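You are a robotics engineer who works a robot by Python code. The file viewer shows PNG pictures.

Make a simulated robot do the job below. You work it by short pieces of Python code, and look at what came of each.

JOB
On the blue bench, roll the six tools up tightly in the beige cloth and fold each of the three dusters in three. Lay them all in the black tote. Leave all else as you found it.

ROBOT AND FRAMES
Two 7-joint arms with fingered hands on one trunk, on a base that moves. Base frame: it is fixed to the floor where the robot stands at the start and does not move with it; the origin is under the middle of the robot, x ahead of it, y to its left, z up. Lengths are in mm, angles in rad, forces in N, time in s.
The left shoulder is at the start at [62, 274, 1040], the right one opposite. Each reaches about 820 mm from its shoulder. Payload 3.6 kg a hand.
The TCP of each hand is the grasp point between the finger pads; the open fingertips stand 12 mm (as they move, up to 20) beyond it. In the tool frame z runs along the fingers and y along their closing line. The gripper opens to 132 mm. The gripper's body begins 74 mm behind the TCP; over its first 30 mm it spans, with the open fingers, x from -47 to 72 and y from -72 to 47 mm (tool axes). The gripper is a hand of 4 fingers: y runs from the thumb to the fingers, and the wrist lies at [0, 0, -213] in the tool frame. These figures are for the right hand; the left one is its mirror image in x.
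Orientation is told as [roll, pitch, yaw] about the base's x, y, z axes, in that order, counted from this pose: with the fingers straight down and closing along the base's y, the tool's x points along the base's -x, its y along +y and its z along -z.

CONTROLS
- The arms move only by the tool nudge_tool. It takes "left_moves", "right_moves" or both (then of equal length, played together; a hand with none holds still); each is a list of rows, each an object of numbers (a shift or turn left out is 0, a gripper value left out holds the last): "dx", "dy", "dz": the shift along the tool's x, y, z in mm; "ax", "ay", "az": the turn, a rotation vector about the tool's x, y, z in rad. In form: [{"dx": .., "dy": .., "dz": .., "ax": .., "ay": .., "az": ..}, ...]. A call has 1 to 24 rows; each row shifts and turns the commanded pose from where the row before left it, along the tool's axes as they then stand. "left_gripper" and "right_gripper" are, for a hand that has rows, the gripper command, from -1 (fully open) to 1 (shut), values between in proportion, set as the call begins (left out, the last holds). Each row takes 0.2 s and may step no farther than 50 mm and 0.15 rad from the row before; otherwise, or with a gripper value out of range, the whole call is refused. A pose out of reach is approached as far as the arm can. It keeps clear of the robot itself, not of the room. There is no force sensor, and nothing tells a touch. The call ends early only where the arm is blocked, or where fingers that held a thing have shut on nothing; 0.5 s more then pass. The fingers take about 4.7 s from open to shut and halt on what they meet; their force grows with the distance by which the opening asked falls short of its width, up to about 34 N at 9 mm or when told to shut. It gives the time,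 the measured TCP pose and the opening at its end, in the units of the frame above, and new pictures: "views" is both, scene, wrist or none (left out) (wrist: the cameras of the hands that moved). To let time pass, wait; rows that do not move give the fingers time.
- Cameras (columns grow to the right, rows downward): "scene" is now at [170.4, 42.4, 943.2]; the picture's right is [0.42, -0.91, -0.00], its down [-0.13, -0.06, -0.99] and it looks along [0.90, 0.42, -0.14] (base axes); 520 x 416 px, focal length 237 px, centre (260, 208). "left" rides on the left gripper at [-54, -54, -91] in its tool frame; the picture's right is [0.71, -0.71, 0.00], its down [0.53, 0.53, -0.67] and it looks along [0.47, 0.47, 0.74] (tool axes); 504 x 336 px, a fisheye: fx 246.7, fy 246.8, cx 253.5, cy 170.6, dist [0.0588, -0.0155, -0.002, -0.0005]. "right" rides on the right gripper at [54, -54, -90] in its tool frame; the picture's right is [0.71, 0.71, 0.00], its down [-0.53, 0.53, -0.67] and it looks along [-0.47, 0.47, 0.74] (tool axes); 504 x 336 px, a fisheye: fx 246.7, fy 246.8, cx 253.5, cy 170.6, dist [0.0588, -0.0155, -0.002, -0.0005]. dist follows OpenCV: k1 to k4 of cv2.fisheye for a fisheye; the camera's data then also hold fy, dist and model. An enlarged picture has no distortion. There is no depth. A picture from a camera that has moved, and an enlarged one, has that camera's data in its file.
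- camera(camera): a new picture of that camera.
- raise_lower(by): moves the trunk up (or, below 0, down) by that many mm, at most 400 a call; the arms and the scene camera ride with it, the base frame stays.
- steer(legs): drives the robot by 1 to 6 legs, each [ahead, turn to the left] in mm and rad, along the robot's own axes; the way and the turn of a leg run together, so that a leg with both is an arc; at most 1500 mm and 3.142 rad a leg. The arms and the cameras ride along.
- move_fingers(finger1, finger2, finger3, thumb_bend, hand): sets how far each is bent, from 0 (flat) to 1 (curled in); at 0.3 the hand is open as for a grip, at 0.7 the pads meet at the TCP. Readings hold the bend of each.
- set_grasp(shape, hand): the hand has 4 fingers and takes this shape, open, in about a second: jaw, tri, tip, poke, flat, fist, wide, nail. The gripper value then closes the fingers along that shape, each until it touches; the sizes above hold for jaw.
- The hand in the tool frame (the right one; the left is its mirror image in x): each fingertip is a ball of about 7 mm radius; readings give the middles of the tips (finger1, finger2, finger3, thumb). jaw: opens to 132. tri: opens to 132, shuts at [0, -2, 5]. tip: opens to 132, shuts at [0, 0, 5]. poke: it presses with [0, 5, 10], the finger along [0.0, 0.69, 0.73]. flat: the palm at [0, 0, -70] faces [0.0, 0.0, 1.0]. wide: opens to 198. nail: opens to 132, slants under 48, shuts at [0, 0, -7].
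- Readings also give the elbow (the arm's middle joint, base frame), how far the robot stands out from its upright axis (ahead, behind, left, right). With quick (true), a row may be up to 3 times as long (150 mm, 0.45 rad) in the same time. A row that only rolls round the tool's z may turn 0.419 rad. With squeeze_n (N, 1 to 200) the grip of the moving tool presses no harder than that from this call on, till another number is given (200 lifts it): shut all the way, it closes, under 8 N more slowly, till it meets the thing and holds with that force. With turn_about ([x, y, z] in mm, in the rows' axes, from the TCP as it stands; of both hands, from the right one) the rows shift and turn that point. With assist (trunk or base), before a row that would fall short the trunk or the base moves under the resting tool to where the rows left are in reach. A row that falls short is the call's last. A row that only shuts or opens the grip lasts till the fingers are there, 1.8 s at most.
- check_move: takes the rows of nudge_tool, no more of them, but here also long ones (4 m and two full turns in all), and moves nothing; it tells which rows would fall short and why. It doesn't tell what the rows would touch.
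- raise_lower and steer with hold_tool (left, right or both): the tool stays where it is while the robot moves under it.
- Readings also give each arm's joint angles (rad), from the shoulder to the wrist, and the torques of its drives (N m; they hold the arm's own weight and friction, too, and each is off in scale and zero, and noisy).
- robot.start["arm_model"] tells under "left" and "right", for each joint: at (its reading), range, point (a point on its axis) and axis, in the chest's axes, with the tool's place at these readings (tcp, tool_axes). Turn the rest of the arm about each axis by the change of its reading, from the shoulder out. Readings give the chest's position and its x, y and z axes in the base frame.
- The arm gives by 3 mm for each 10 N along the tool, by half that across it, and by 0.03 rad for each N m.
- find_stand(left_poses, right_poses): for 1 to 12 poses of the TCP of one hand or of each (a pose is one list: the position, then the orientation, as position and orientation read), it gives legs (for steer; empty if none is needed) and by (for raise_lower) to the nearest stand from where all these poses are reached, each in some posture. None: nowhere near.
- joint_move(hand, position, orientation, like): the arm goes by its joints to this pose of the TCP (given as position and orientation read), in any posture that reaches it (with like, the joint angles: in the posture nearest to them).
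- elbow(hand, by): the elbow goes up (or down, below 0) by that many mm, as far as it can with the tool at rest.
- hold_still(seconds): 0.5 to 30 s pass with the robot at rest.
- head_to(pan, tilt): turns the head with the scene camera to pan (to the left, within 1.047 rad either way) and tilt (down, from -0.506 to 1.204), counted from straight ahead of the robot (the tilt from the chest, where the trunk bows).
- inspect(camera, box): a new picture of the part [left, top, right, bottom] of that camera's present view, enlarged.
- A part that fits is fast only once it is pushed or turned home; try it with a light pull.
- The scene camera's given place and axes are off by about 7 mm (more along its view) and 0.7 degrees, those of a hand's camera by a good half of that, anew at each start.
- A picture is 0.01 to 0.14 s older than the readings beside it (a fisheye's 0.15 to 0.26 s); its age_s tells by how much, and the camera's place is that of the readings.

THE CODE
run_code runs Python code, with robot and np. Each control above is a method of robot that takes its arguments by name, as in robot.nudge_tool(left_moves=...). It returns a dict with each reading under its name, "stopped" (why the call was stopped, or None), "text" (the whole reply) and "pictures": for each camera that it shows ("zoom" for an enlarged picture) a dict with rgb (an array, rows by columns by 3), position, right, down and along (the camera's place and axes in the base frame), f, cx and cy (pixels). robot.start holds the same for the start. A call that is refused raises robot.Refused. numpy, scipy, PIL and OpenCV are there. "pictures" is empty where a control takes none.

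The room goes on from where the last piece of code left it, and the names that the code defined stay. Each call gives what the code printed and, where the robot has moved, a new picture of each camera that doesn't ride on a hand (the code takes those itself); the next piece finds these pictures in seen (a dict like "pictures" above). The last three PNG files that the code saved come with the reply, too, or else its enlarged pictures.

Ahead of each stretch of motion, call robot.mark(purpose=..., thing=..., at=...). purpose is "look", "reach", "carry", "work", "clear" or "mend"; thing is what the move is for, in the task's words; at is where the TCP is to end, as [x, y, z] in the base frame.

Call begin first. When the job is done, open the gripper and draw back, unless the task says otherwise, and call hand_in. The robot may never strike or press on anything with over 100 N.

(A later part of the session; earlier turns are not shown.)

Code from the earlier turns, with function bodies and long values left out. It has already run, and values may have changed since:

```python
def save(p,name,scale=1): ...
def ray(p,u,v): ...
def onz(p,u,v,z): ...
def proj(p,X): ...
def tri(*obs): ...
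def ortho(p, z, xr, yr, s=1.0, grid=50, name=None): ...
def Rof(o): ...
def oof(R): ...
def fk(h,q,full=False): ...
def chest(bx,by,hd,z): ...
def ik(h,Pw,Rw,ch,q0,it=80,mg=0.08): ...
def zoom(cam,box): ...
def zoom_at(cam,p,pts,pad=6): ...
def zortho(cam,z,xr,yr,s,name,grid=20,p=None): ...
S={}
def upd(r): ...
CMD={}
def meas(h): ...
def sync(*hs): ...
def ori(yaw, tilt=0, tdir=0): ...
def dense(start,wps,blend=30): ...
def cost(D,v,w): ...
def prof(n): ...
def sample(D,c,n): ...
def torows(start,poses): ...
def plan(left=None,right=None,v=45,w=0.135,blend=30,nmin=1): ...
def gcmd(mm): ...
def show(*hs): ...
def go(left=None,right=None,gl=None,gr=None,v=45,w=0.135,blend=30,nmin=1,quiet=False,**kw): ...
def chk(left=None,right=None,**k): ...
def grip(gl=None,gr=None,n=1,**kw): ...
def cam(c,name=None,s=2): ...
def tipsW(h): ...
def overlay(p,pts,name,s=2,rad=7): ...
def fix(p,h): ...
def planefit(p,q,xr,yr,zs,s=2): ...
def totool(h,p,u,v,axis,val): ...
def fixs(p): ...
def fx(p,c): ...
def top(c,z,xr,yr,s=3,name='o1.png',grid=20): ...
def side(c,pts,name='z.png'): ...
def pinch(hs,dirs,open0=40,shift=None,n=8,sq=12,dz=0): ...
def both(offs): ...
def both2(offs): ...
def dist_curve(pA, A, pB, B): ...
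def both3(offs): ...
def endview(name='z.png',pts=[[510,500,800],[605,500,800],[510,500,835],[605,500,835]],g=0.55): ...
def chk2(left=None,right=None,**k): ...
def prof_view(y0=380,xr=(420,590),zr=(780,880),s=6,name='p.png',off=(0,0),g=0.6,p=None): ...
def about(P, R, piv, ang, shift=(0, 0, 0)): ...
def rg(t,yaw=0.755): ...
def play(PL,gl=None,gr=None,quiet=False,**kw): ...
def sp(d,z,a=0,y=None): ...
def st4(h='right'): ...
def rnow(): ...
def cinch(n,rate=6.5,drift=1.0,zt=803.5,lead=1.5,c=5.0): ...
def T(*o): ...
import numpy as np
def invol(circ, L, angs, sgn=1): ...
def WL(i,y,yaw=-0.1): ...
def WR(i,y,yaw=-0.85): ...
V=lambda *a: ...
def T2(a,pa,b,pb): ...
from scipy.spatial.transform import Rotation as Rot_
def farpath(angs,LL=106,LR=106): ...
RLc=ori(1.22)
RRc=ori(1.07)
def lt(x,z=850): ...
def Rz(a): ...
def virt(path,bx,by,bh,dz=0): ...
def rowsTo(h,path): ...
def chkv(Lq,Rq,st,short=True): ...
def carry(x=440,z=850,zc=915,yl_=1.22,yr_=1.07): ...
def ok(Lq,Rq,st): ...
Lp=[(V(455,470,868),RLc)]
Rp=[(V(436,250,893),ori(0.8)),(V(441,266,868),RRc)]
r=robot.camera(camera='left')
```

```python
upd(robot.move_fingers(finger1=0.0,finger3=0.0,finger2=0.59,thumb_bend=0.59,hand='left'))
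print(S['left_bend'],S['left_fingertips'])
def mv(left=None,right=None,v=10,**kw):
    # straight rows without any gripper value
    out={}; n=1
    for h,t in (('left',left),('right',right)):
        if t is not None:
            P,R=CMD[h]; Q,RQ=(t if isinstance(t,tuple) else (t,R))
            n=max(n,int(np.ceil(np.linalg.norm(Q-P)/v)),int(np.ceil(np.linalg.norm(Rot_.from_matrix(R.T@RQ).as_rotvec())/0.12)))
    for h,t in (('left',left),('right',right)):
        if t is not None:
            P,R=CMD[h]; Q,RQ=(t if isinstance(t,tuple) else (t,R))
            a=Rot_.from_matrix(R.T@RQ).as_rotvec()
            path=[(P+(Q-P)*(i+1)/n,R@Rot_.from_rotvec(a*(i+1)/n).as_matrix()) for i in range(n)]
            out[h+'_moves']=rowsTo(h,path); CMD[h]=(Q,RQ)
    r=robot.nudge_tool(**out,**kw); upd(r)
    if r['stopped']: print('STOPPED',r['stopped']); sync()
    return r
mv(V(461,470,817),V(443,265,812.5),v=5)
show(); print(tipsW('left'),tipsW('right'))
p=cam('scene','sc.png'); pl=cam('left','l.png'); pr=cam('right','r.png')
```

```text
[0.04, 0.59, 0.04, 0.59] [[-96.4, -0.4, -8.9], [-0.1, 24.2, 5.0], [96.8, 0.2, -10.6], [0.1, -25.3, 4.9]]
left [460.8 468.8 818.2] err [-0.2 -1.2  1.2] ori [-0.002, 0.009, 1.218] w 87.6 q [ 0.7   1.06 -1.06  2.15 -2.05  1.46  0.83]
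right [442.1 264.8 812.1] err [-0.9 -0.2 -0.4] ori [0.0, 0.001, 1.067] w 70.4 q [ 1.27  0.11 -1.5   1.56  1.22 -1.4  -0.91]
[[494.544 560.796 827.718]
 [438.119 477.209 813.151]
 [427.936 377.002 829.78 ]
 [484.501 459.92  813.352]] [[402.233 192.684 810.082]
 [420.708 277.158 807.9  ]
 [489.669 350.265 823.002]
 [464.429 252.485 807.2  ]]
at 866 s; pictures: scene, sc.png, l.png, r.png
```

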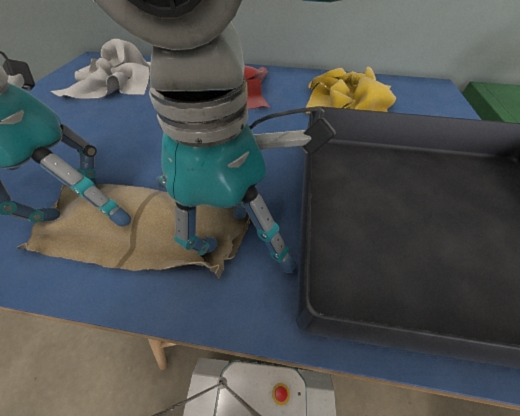

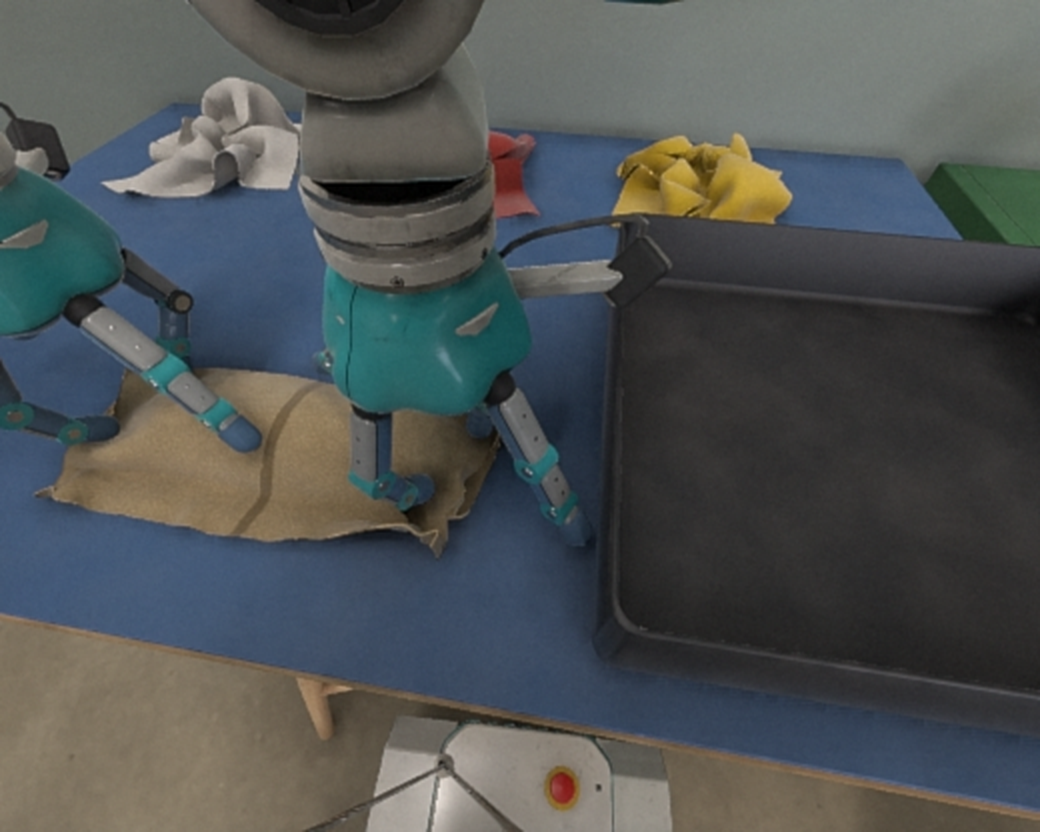

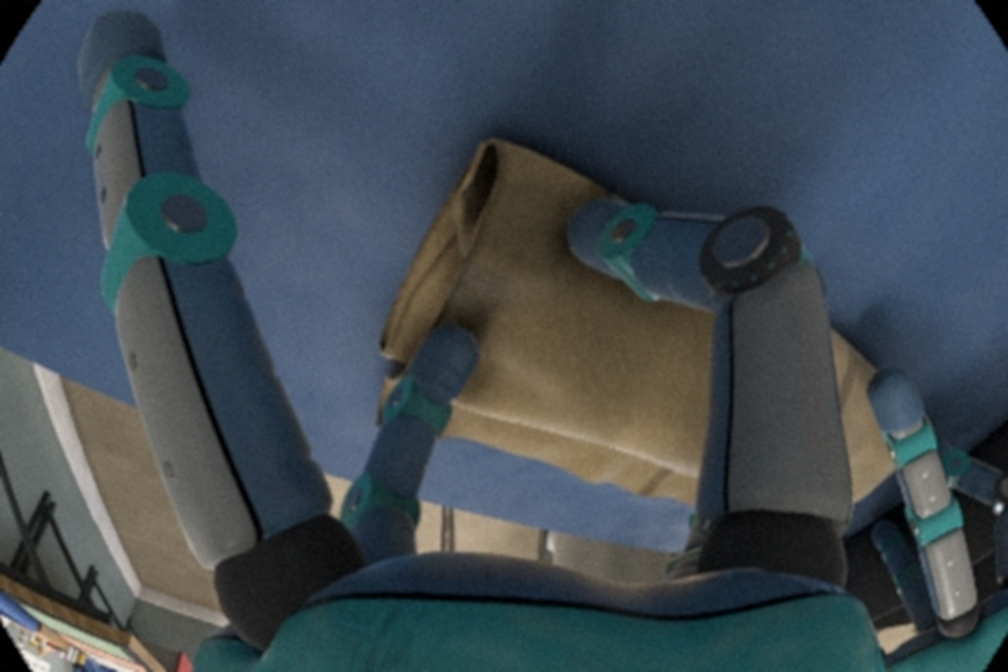

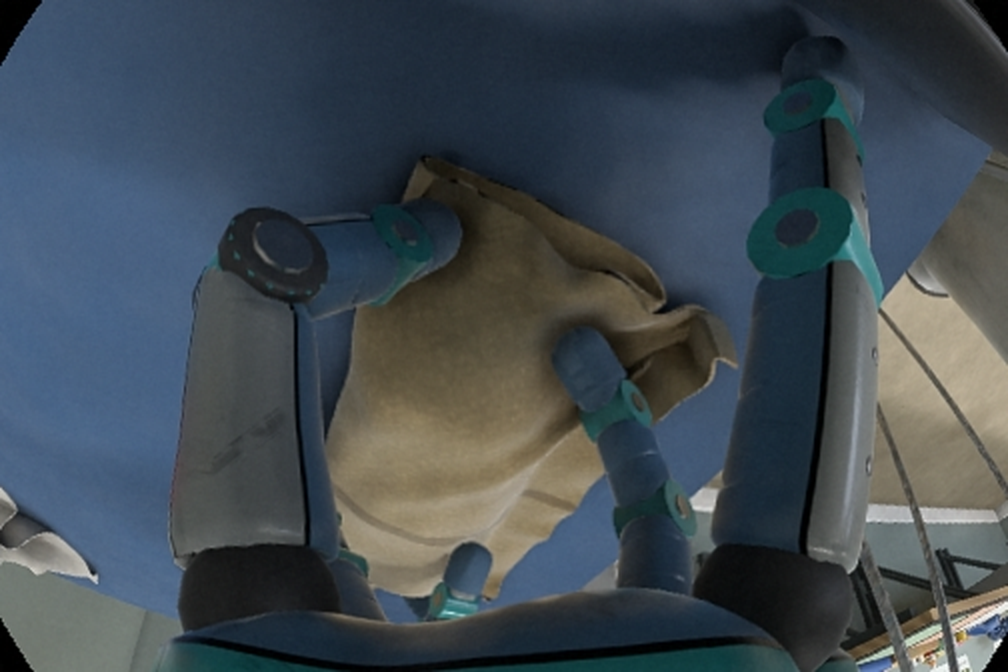

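```python
show()
print(CMD)
print(S.get('left_bend'),S.get('right_bend'))
cam('left','a.png');cam('right','b.png');cam('scene','c.png')
```

```text
left [460.8 468.8 818.2] err [-0.2 -1.2  1.2] ori [-0.002, 0.009, 1.218] w 87.6 q [ 0.7   1.06 -1.06  2.15 -2.05  1.46  0.83]
right [442.1 264.8 812.1] err [-0.9 -0.2 -0.4] ori [0.0, 0.001, 1.067] w 70.4 q [ 1.27  0.11 -1.5   1.56  1.22 -1.4  -0.91]
{'left': (array([461., 470., 817.]), array([[-0.344, -0.939,  0.   ],
       [-0.939,  0.344,  0.   ],
       [-0.   , -0.   , -1.   ]])), 'right': (array([443. , 265. , 812.5]), array([[-0.48 , -0.877,  0.   ],
       [-0.877,  0.48 ,  0.   ],
       [-0.   ,  0.   , -1.   ]]))}
[0.0, 0.59, 0.02, 0.59] [0.2, 0.59, 0.0, 0.59]
at 866 s; pictures: a.png, b.png, c.png
```

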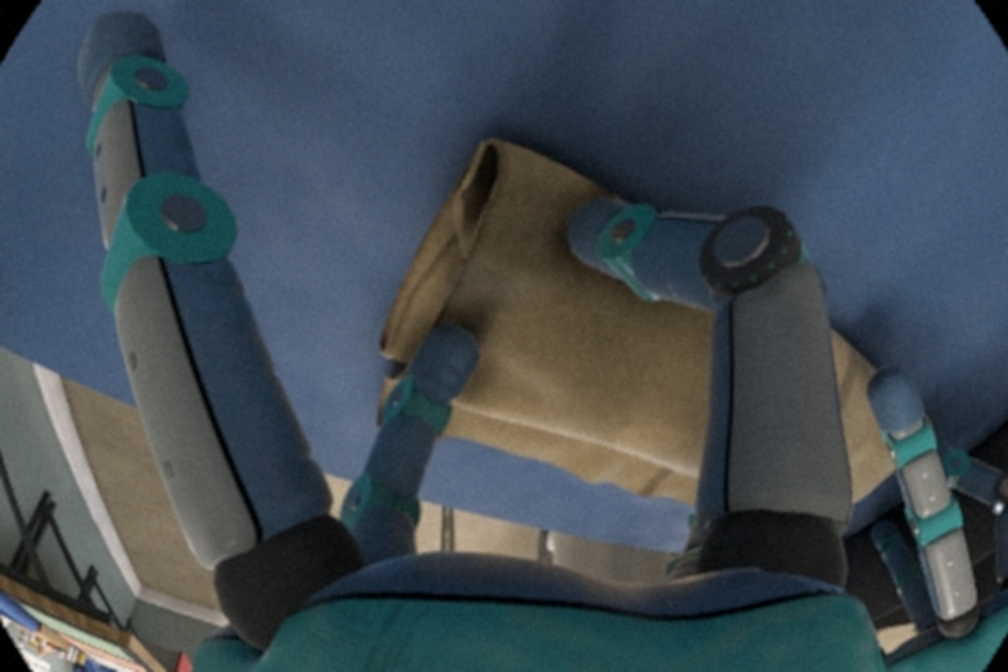

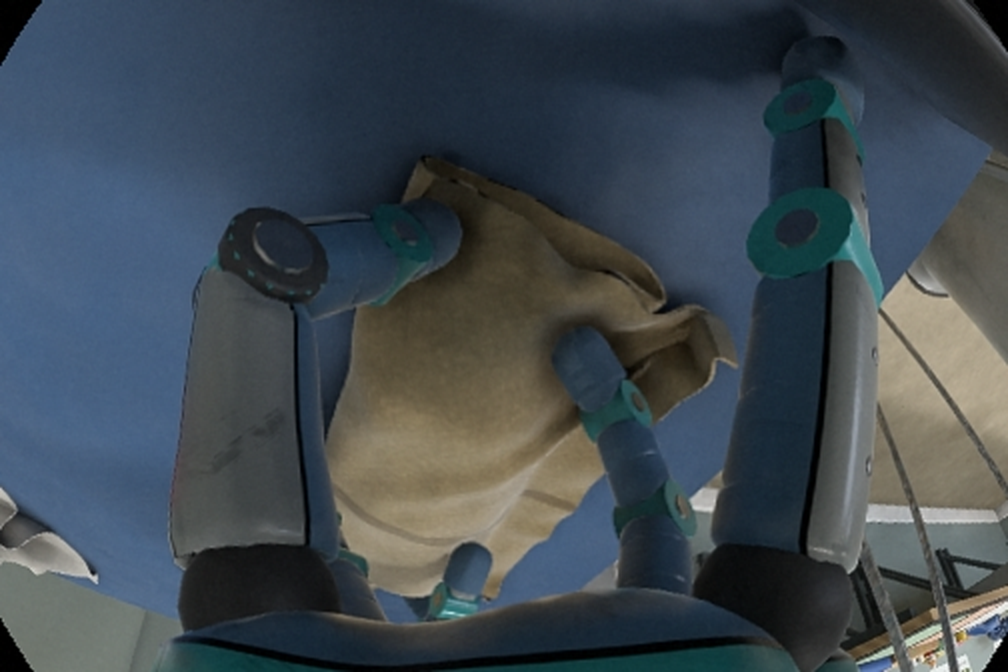

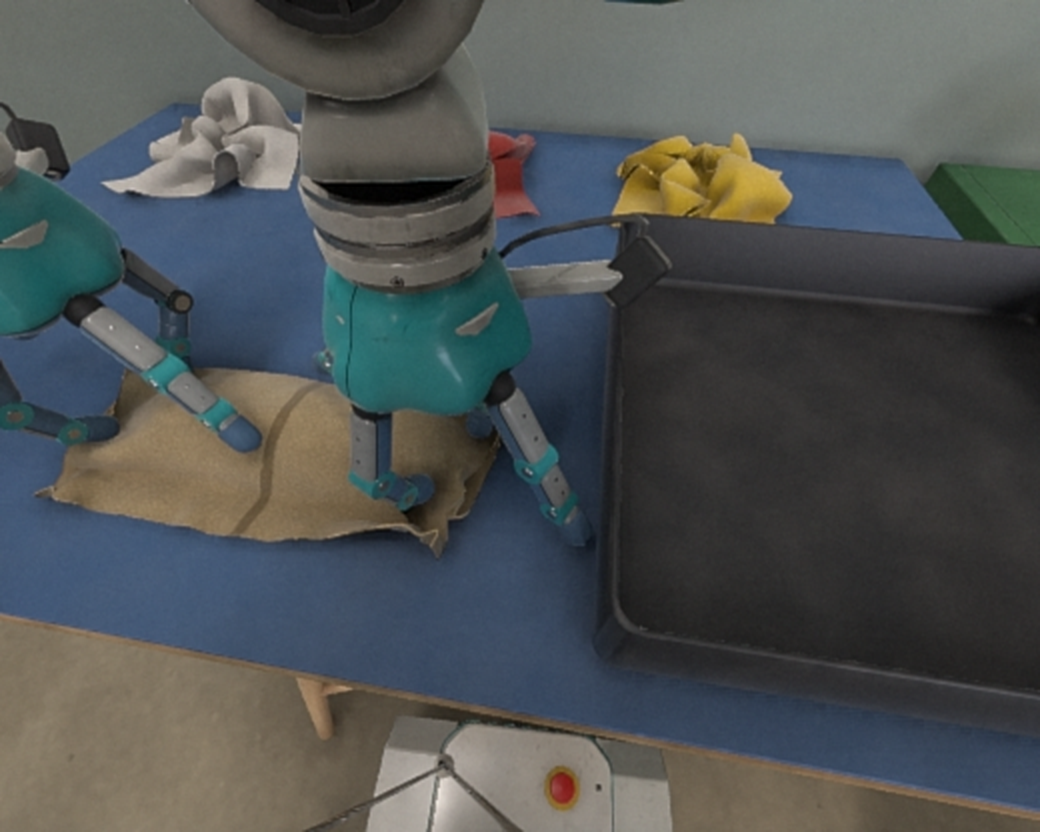

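```python
robot.mark(purpose='reach',thing='ends of the tool roll',at=[443,265,811])
mv(right=V(443,265,811))
print(tipsW('right').round(0)); show('right')
upd(robot.move_fingers(finger2=0.74,thumb_bend=0.74,hand='right'))
print(S['right_bend'])
upd(robot.move_fingers(finger2=0.74,thumb_bend=0.74,hand='left'))
print(S['left_bend'],S['right_bend'])
show()
print(tipsW('left').round(0),tipsW('right').round(0))
cam('left','a.png');cam('right','b.png');cam('scene','c.png')
```

```text
[[403. 193. 809.]
 [421. 277. 807.]
 [490. 350. 822.]
 [465. 253. 807.]]
right [442.4 264.9 811.4] err [-0.6 -0.1  0.4] ori [0.0, 0.001, 1.067] w 70.2 q [ 1.27  0.11 -1.5   1.56  1.22 -1.4  -0.92]
[0.19, 0.67, 0.0, 0.71]
[0.0, 0.69, 0.01, 0.69] [0.25, 0.67, 0.0, 0.71]
left [460.8 469.1 818.2] err [-0.2 -0.9  1.2] ori [-0.002, 0.005, 1.22] w 84.4 q [ 0.7   1.06 -1.07  2.15 -2.06  1.46  0.83]
right [442.2 265.  811.4] err [-0.8  0.   0.4] ori [0.002, 0.001, 1.067] w 63.2 q [ 1.27  0.11 -1.5   1.56  1.22 -1.4  -0.92]
[[494. 561. 828.]
 [452. 472. 814.]
 [427. 377. 831.]
 [465. 468. 814.]] [[405. 197. 809.]
 [433. 271. 805.]
 [490. 350. 822.]
 [446. 262. 807.]]
at 869 s; pictures: scene, a.png, b.png, c.png
```

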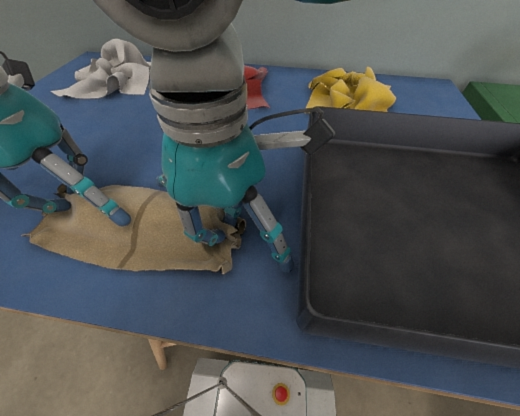

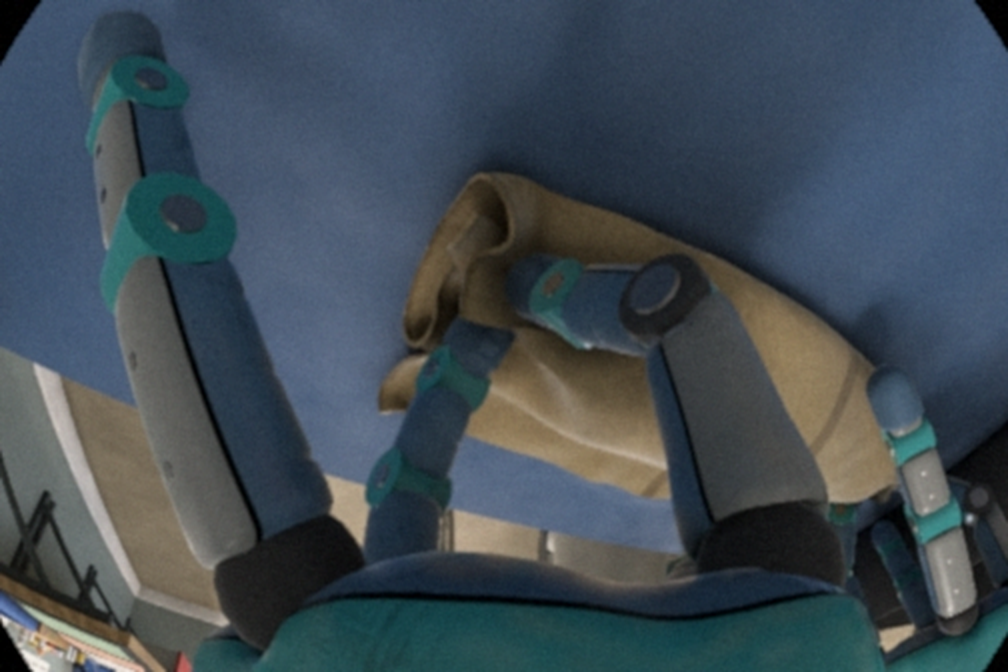

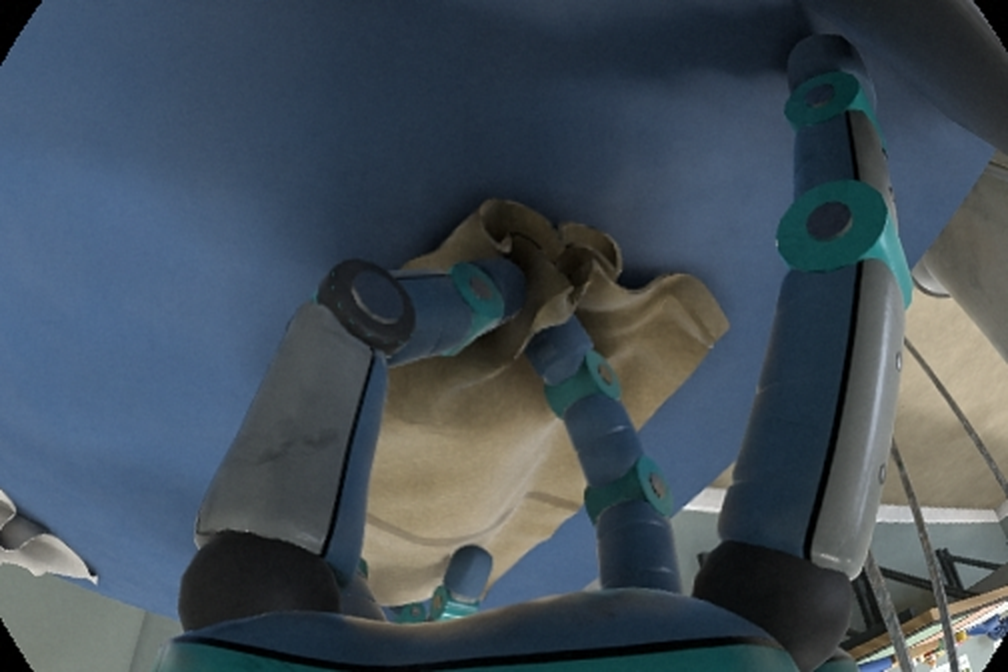

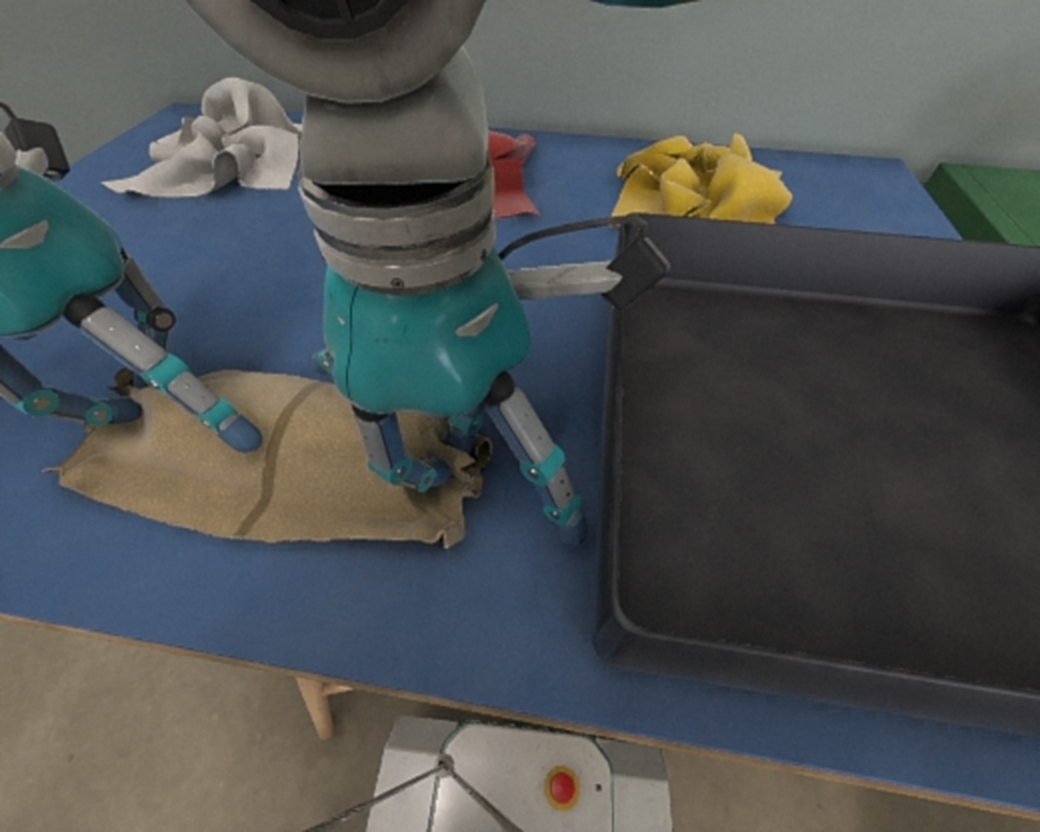

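```python
upd(robot.move_fingers(finger2=0.8,thumb_bend=0.8,hand='right'))
upd(robot.move_fingers(finger2=0.8,thumb_bend=0.8,hand='left'))
print(S['left_bend'],S['right_bend'])
print(tipsW('left').round(0),tipsW('right').round(0))
robot.mark(purpose='carry',thing='tool roll',at=[457,466,842])
mv(left=V(459,467,842),right=V(447,268,837),v=6)
print(S['left_bend'],S['right_bend'])
show()
print(tipsW('left').round(0),tipsW('right').round(0))
cam('left','a.png');cam('right','b.png');side('scene',[[380,230,800],[500,230,850],[380,510,800],[500,510,850]],'c.png')
```

```text
[0.0, 0.69, 0.01, 0.68] [0.27, 0.68, 0.0, 0.68]
[[494. 561. 828.]
 [452. 472. 814.]
 [428. 377. 830.]
 [464. 468. 816.]] [[406. 198. 807.]
 [433. 270. 806.]
 [490. 350. 822.]
 [446. 263. 809.]]
[0.0, 0.69, 0.04, 0.68] [0.27, 0.68, 0.0, 0.68]
left [459.8 466.6 842.3] err [ 0.8 -0.4  0.3] ori [-0.002, 0.002, 1.22] w 84.2 q [ 0.74  1.08 -1.03  2.2  -2.01  1.51  0.86]
right [446.5 267.7 836.5] err [-0.5 -0.3 -0.5] ori [0.0, 0.001, 1.067] w 61.6 q [ 1.31  0.12 -1.45  1.58  1.25 -1.44 -0.91]
[[493. 559. 853.]
 [451. 470. 839.]
 [427. 375. 854.]
 [463. 465. 840.]] [[410. 201. 833.]
 [437. 273. 831.]
 [494. 353. 847.]
 [450. 266. 834.]]
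at 872 s; pictures: scene, a.png, b.png, c.png
```

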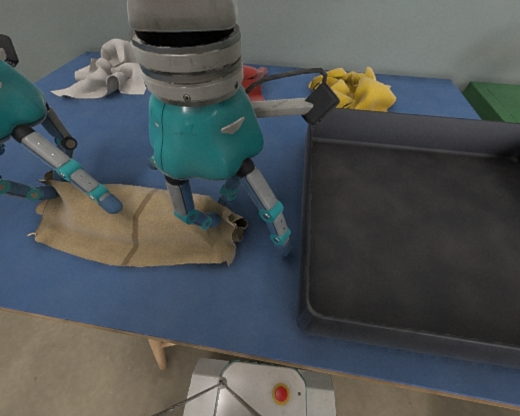

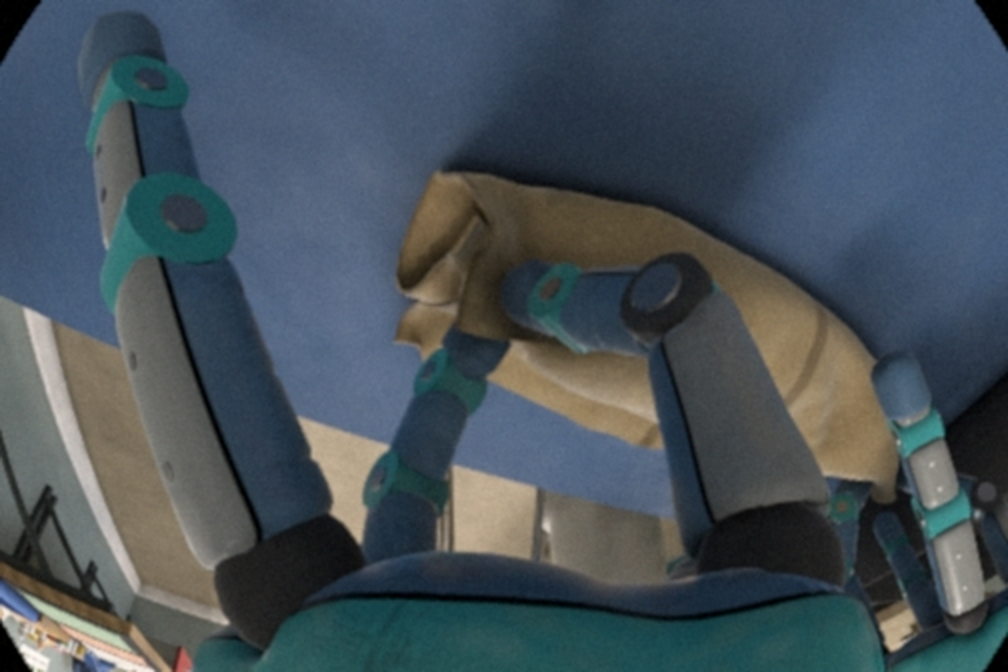

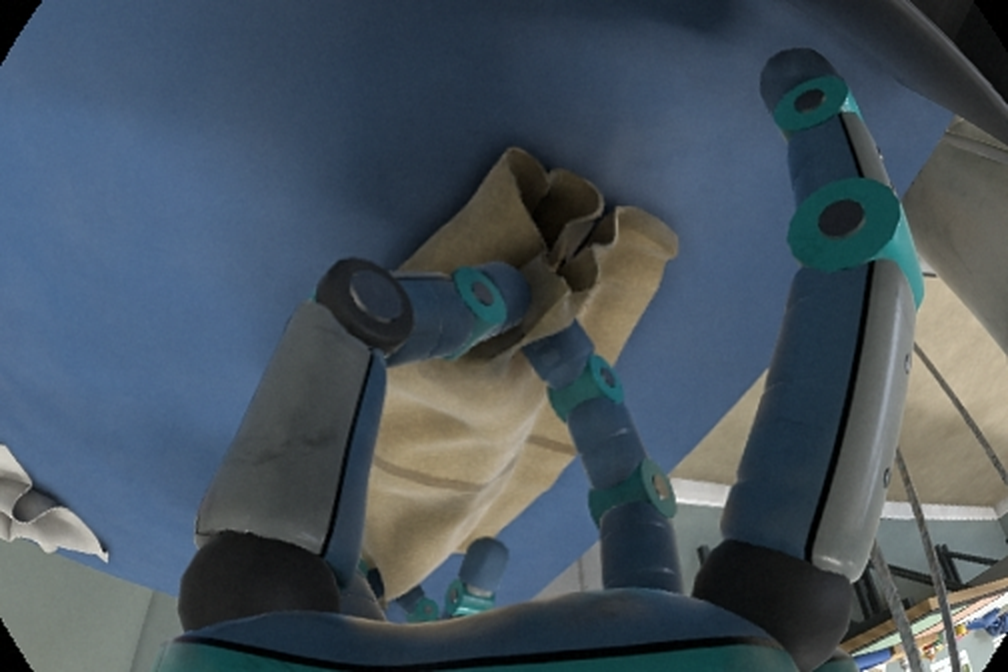

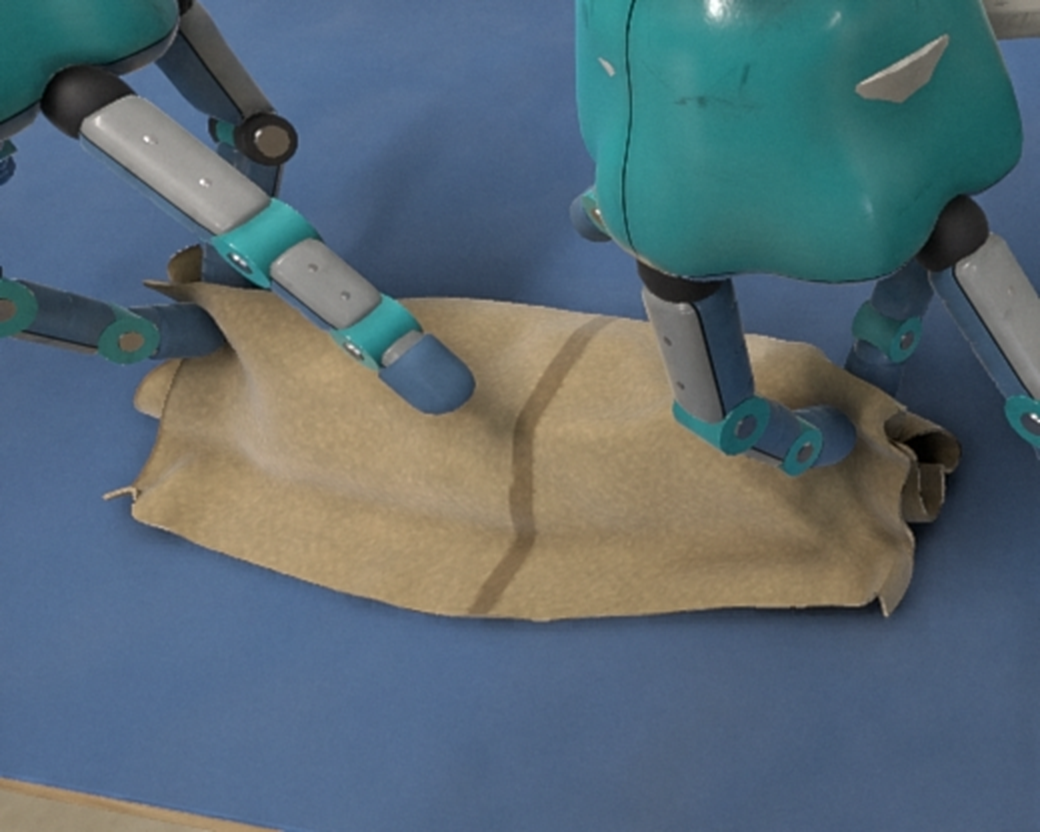

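```python
save(robot.inspect(camera='left',box=[170,70,330,200])['pictures']['zoom'],'a.png',2)
save(robot.inspect(camera='right',box=[200,60,360,200])['pictures']['zoom'],'b.png',2)
```

```text
at 872 s; pictures: a.png, b.png
```

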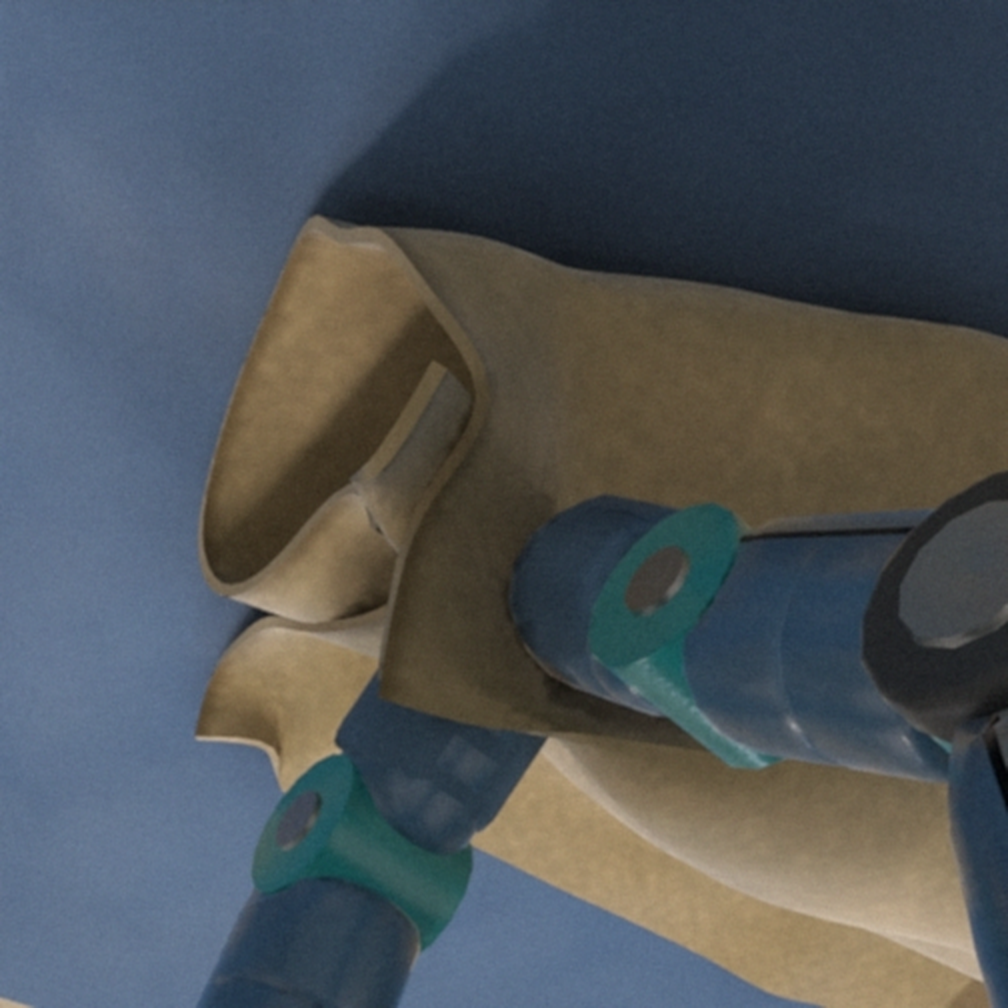

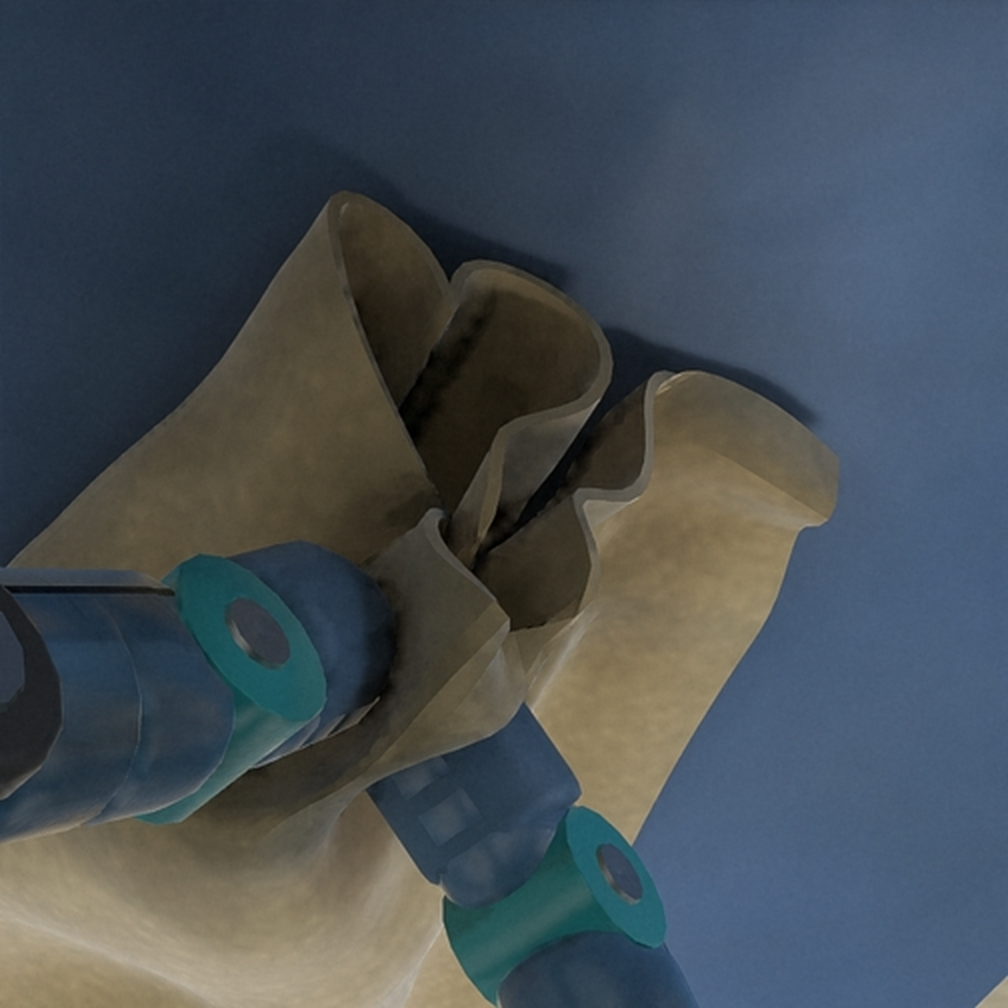

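```python
mv(left=V(458,466,854),right=V(449,269,849),v=4)
print(S['left_bend'],S['right_bend'])
save(robot.inspect(camera='left',box=[170,70,330,200])['pictures']['zoom'],'a.png',2)
save(robot.inspect(camera='right',box=[200,60,360,200])['pictures']['zoom'],'b.png',2)
side('scene',[[380,230,800],[500,230,850],[380,510,800],[500,510,850]],'c.png')
```

```text
[0.0, 0.69, 0.04, 0.68] [0.27, 0.68, 0.0, 0.68]
at 874 s; pictures: scene, a.png, b.png, c.png
```

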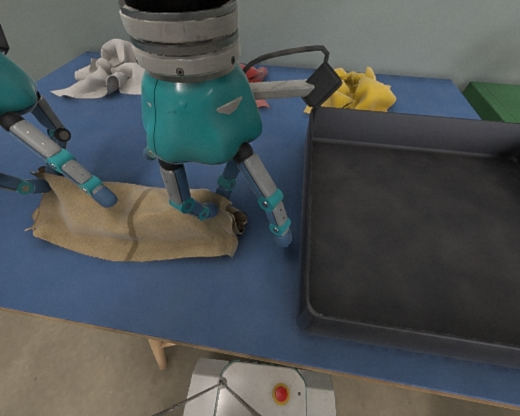

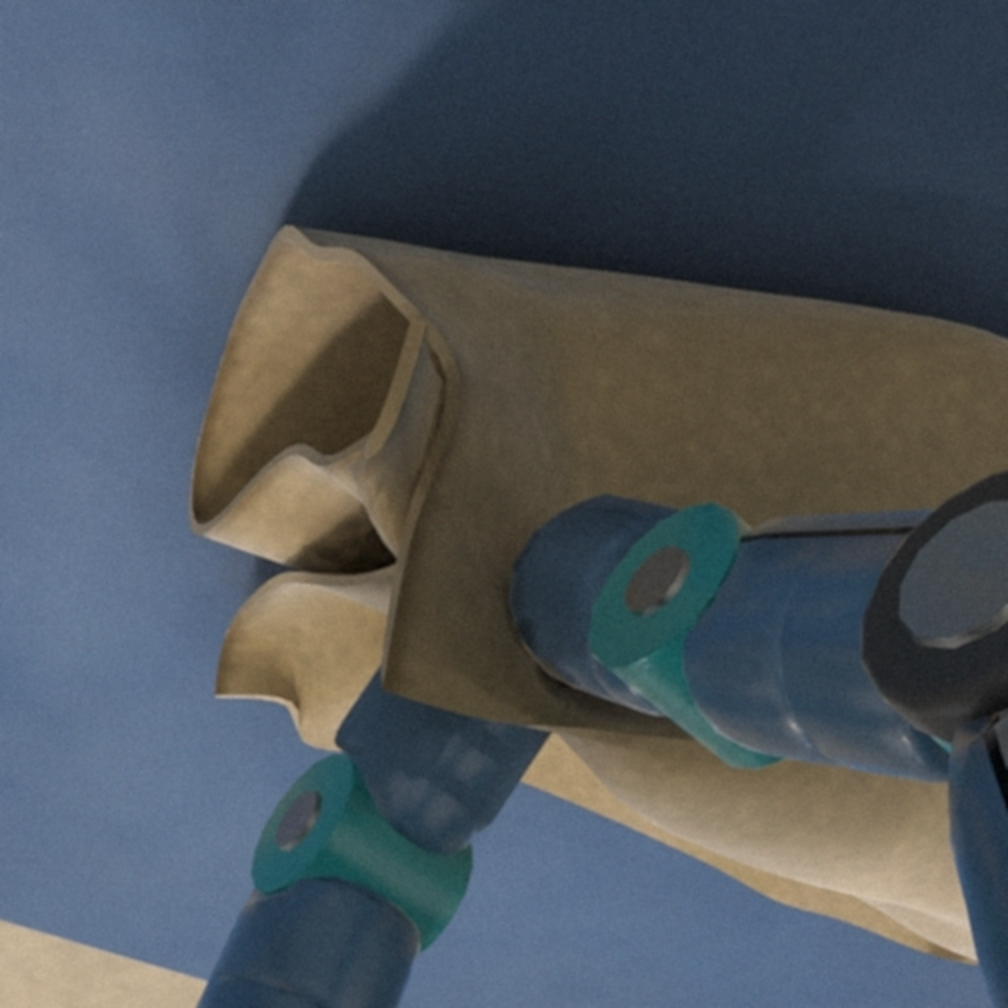

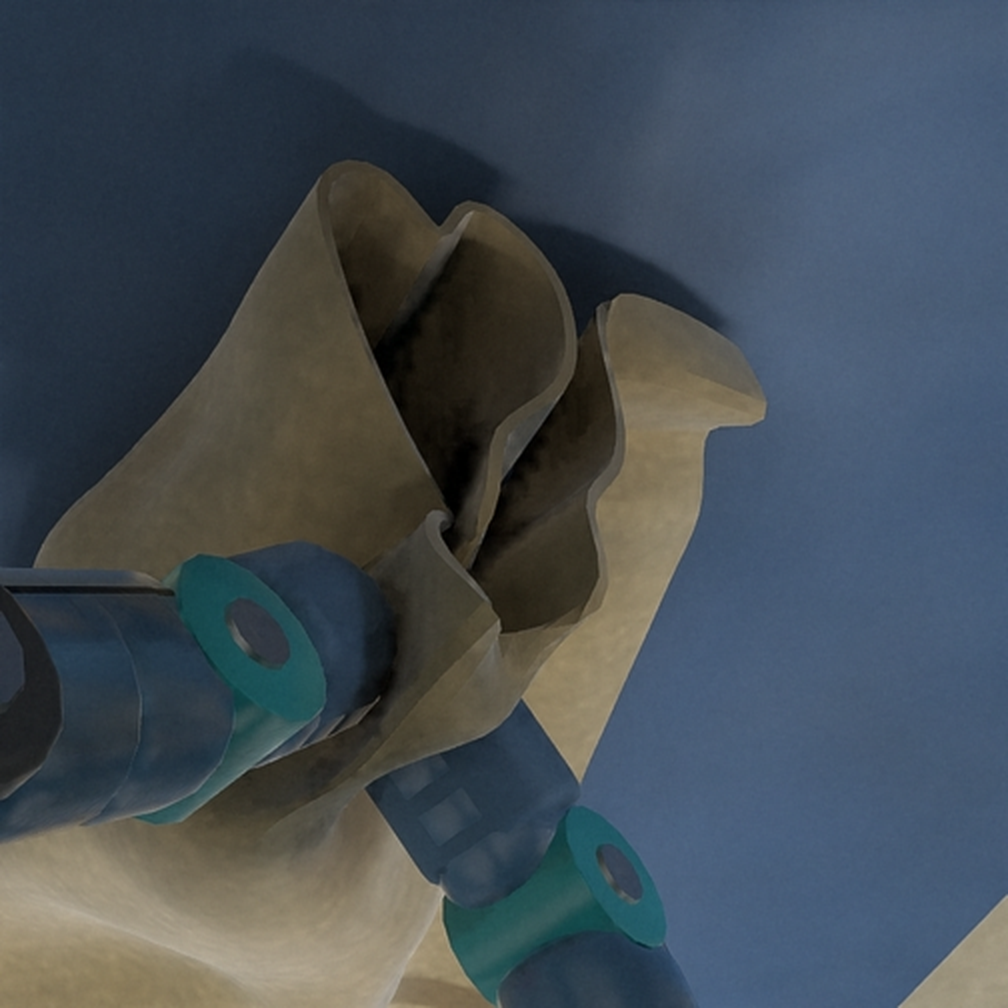

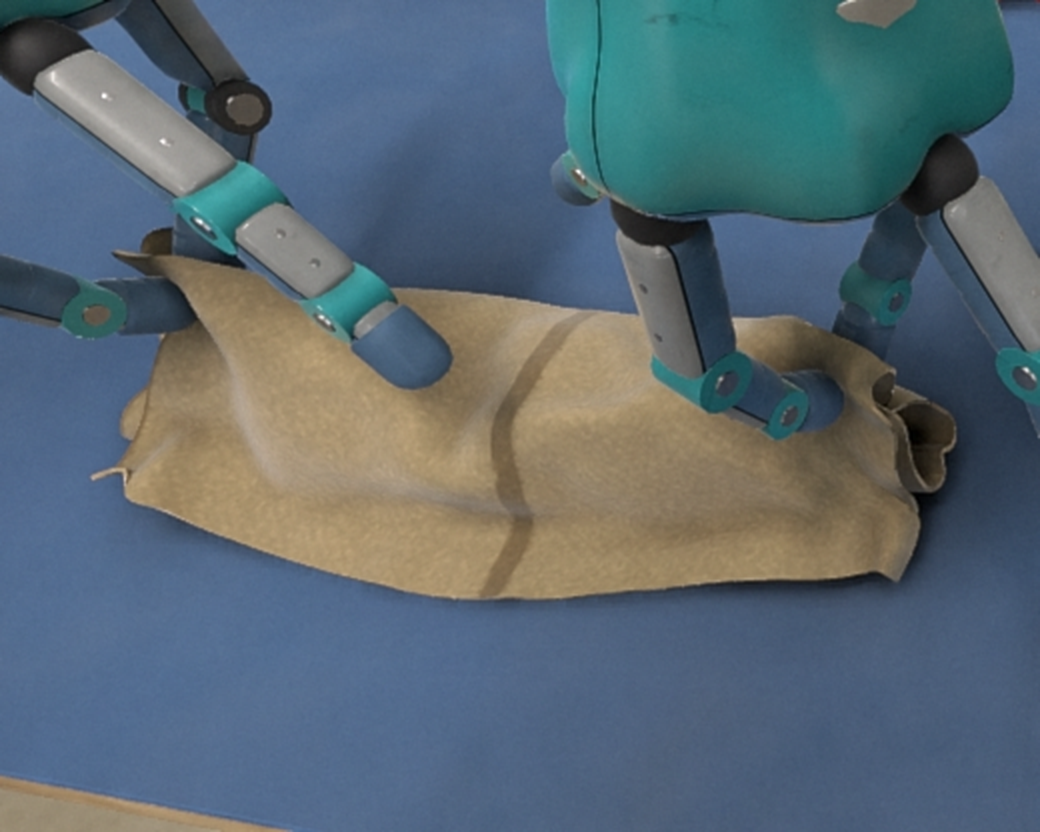

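```python
mv(left=V(457,466,872),right=V(451,269,867),v=4)
print(S['left_bend'],S['right_bend'])
save(robot.inspect(camera='left',box=[170,70,330,200])['pictures']['zoom'],'a.png',2)
save(robot.inspect(camera='right',box=[200,60,360,200])['pictures']['zoom'],'b.png',2)
side('scene',[[380,230,800],[500,230,850],[380,510,800],[500,510,850]],'c.png')
```

```text
[0.0, 0.69, 0.04, 0.68] [0.27, 0.68, 0.0, 0.68]
at 875 s; pictures: scene, a.png, b.png, c.png
```

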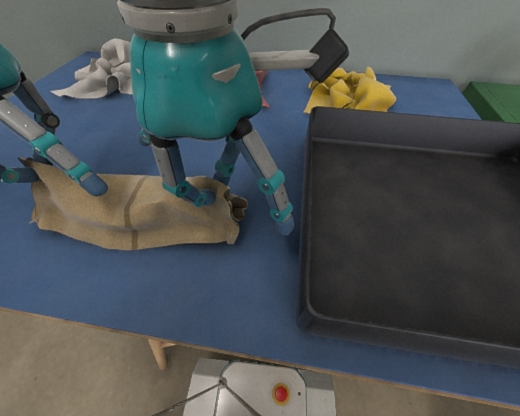

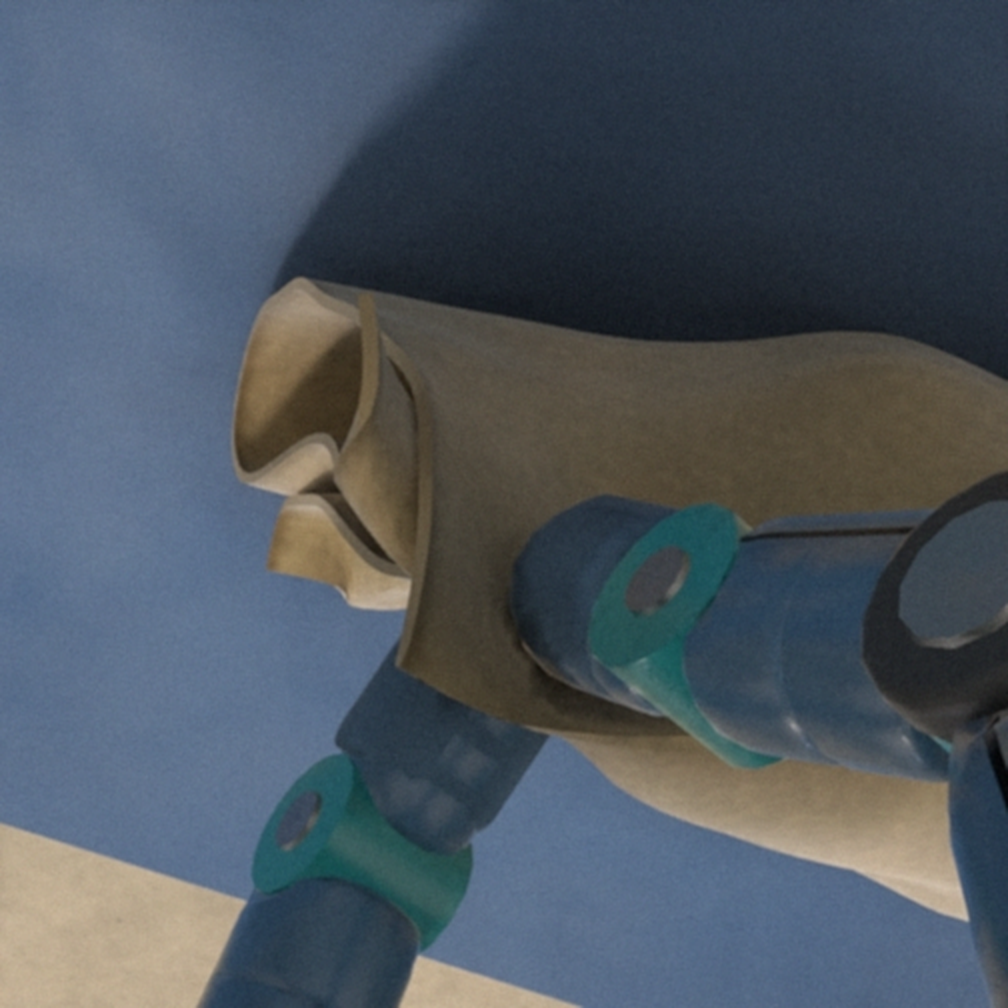

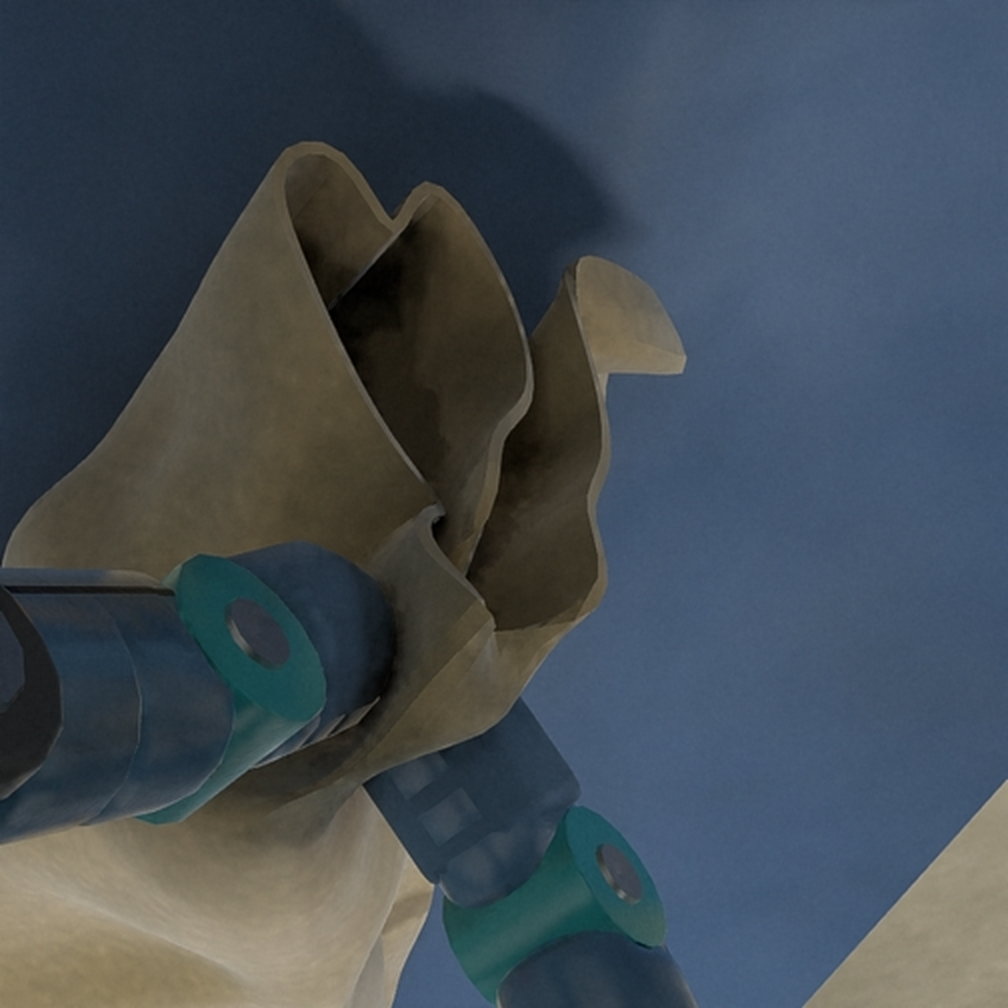

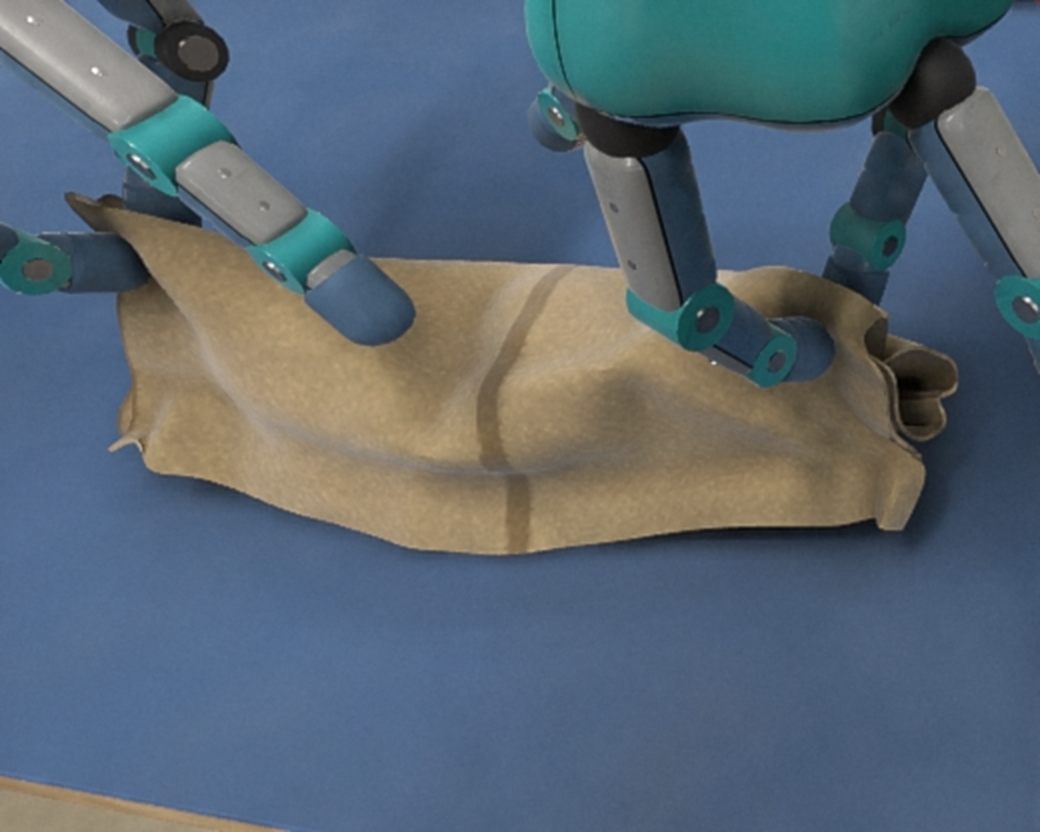

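```python
mv(left=V(456,467,894),right=V(453,268,889),v=5)
print(S['left_bend'],S['right_bend'])
cam('left','a.png');cam('right','b.png')
side('scene',[[380,230,800],[500,230,880],[380,510,800],[500,510,880]],'c.png')
```

```text
[0.0, 0.69, 0.04, 0.68] [0.27, 0.68, 0.0, 0.68]
at 877 s; pictures: scene, a.png, b.png, c.png
```

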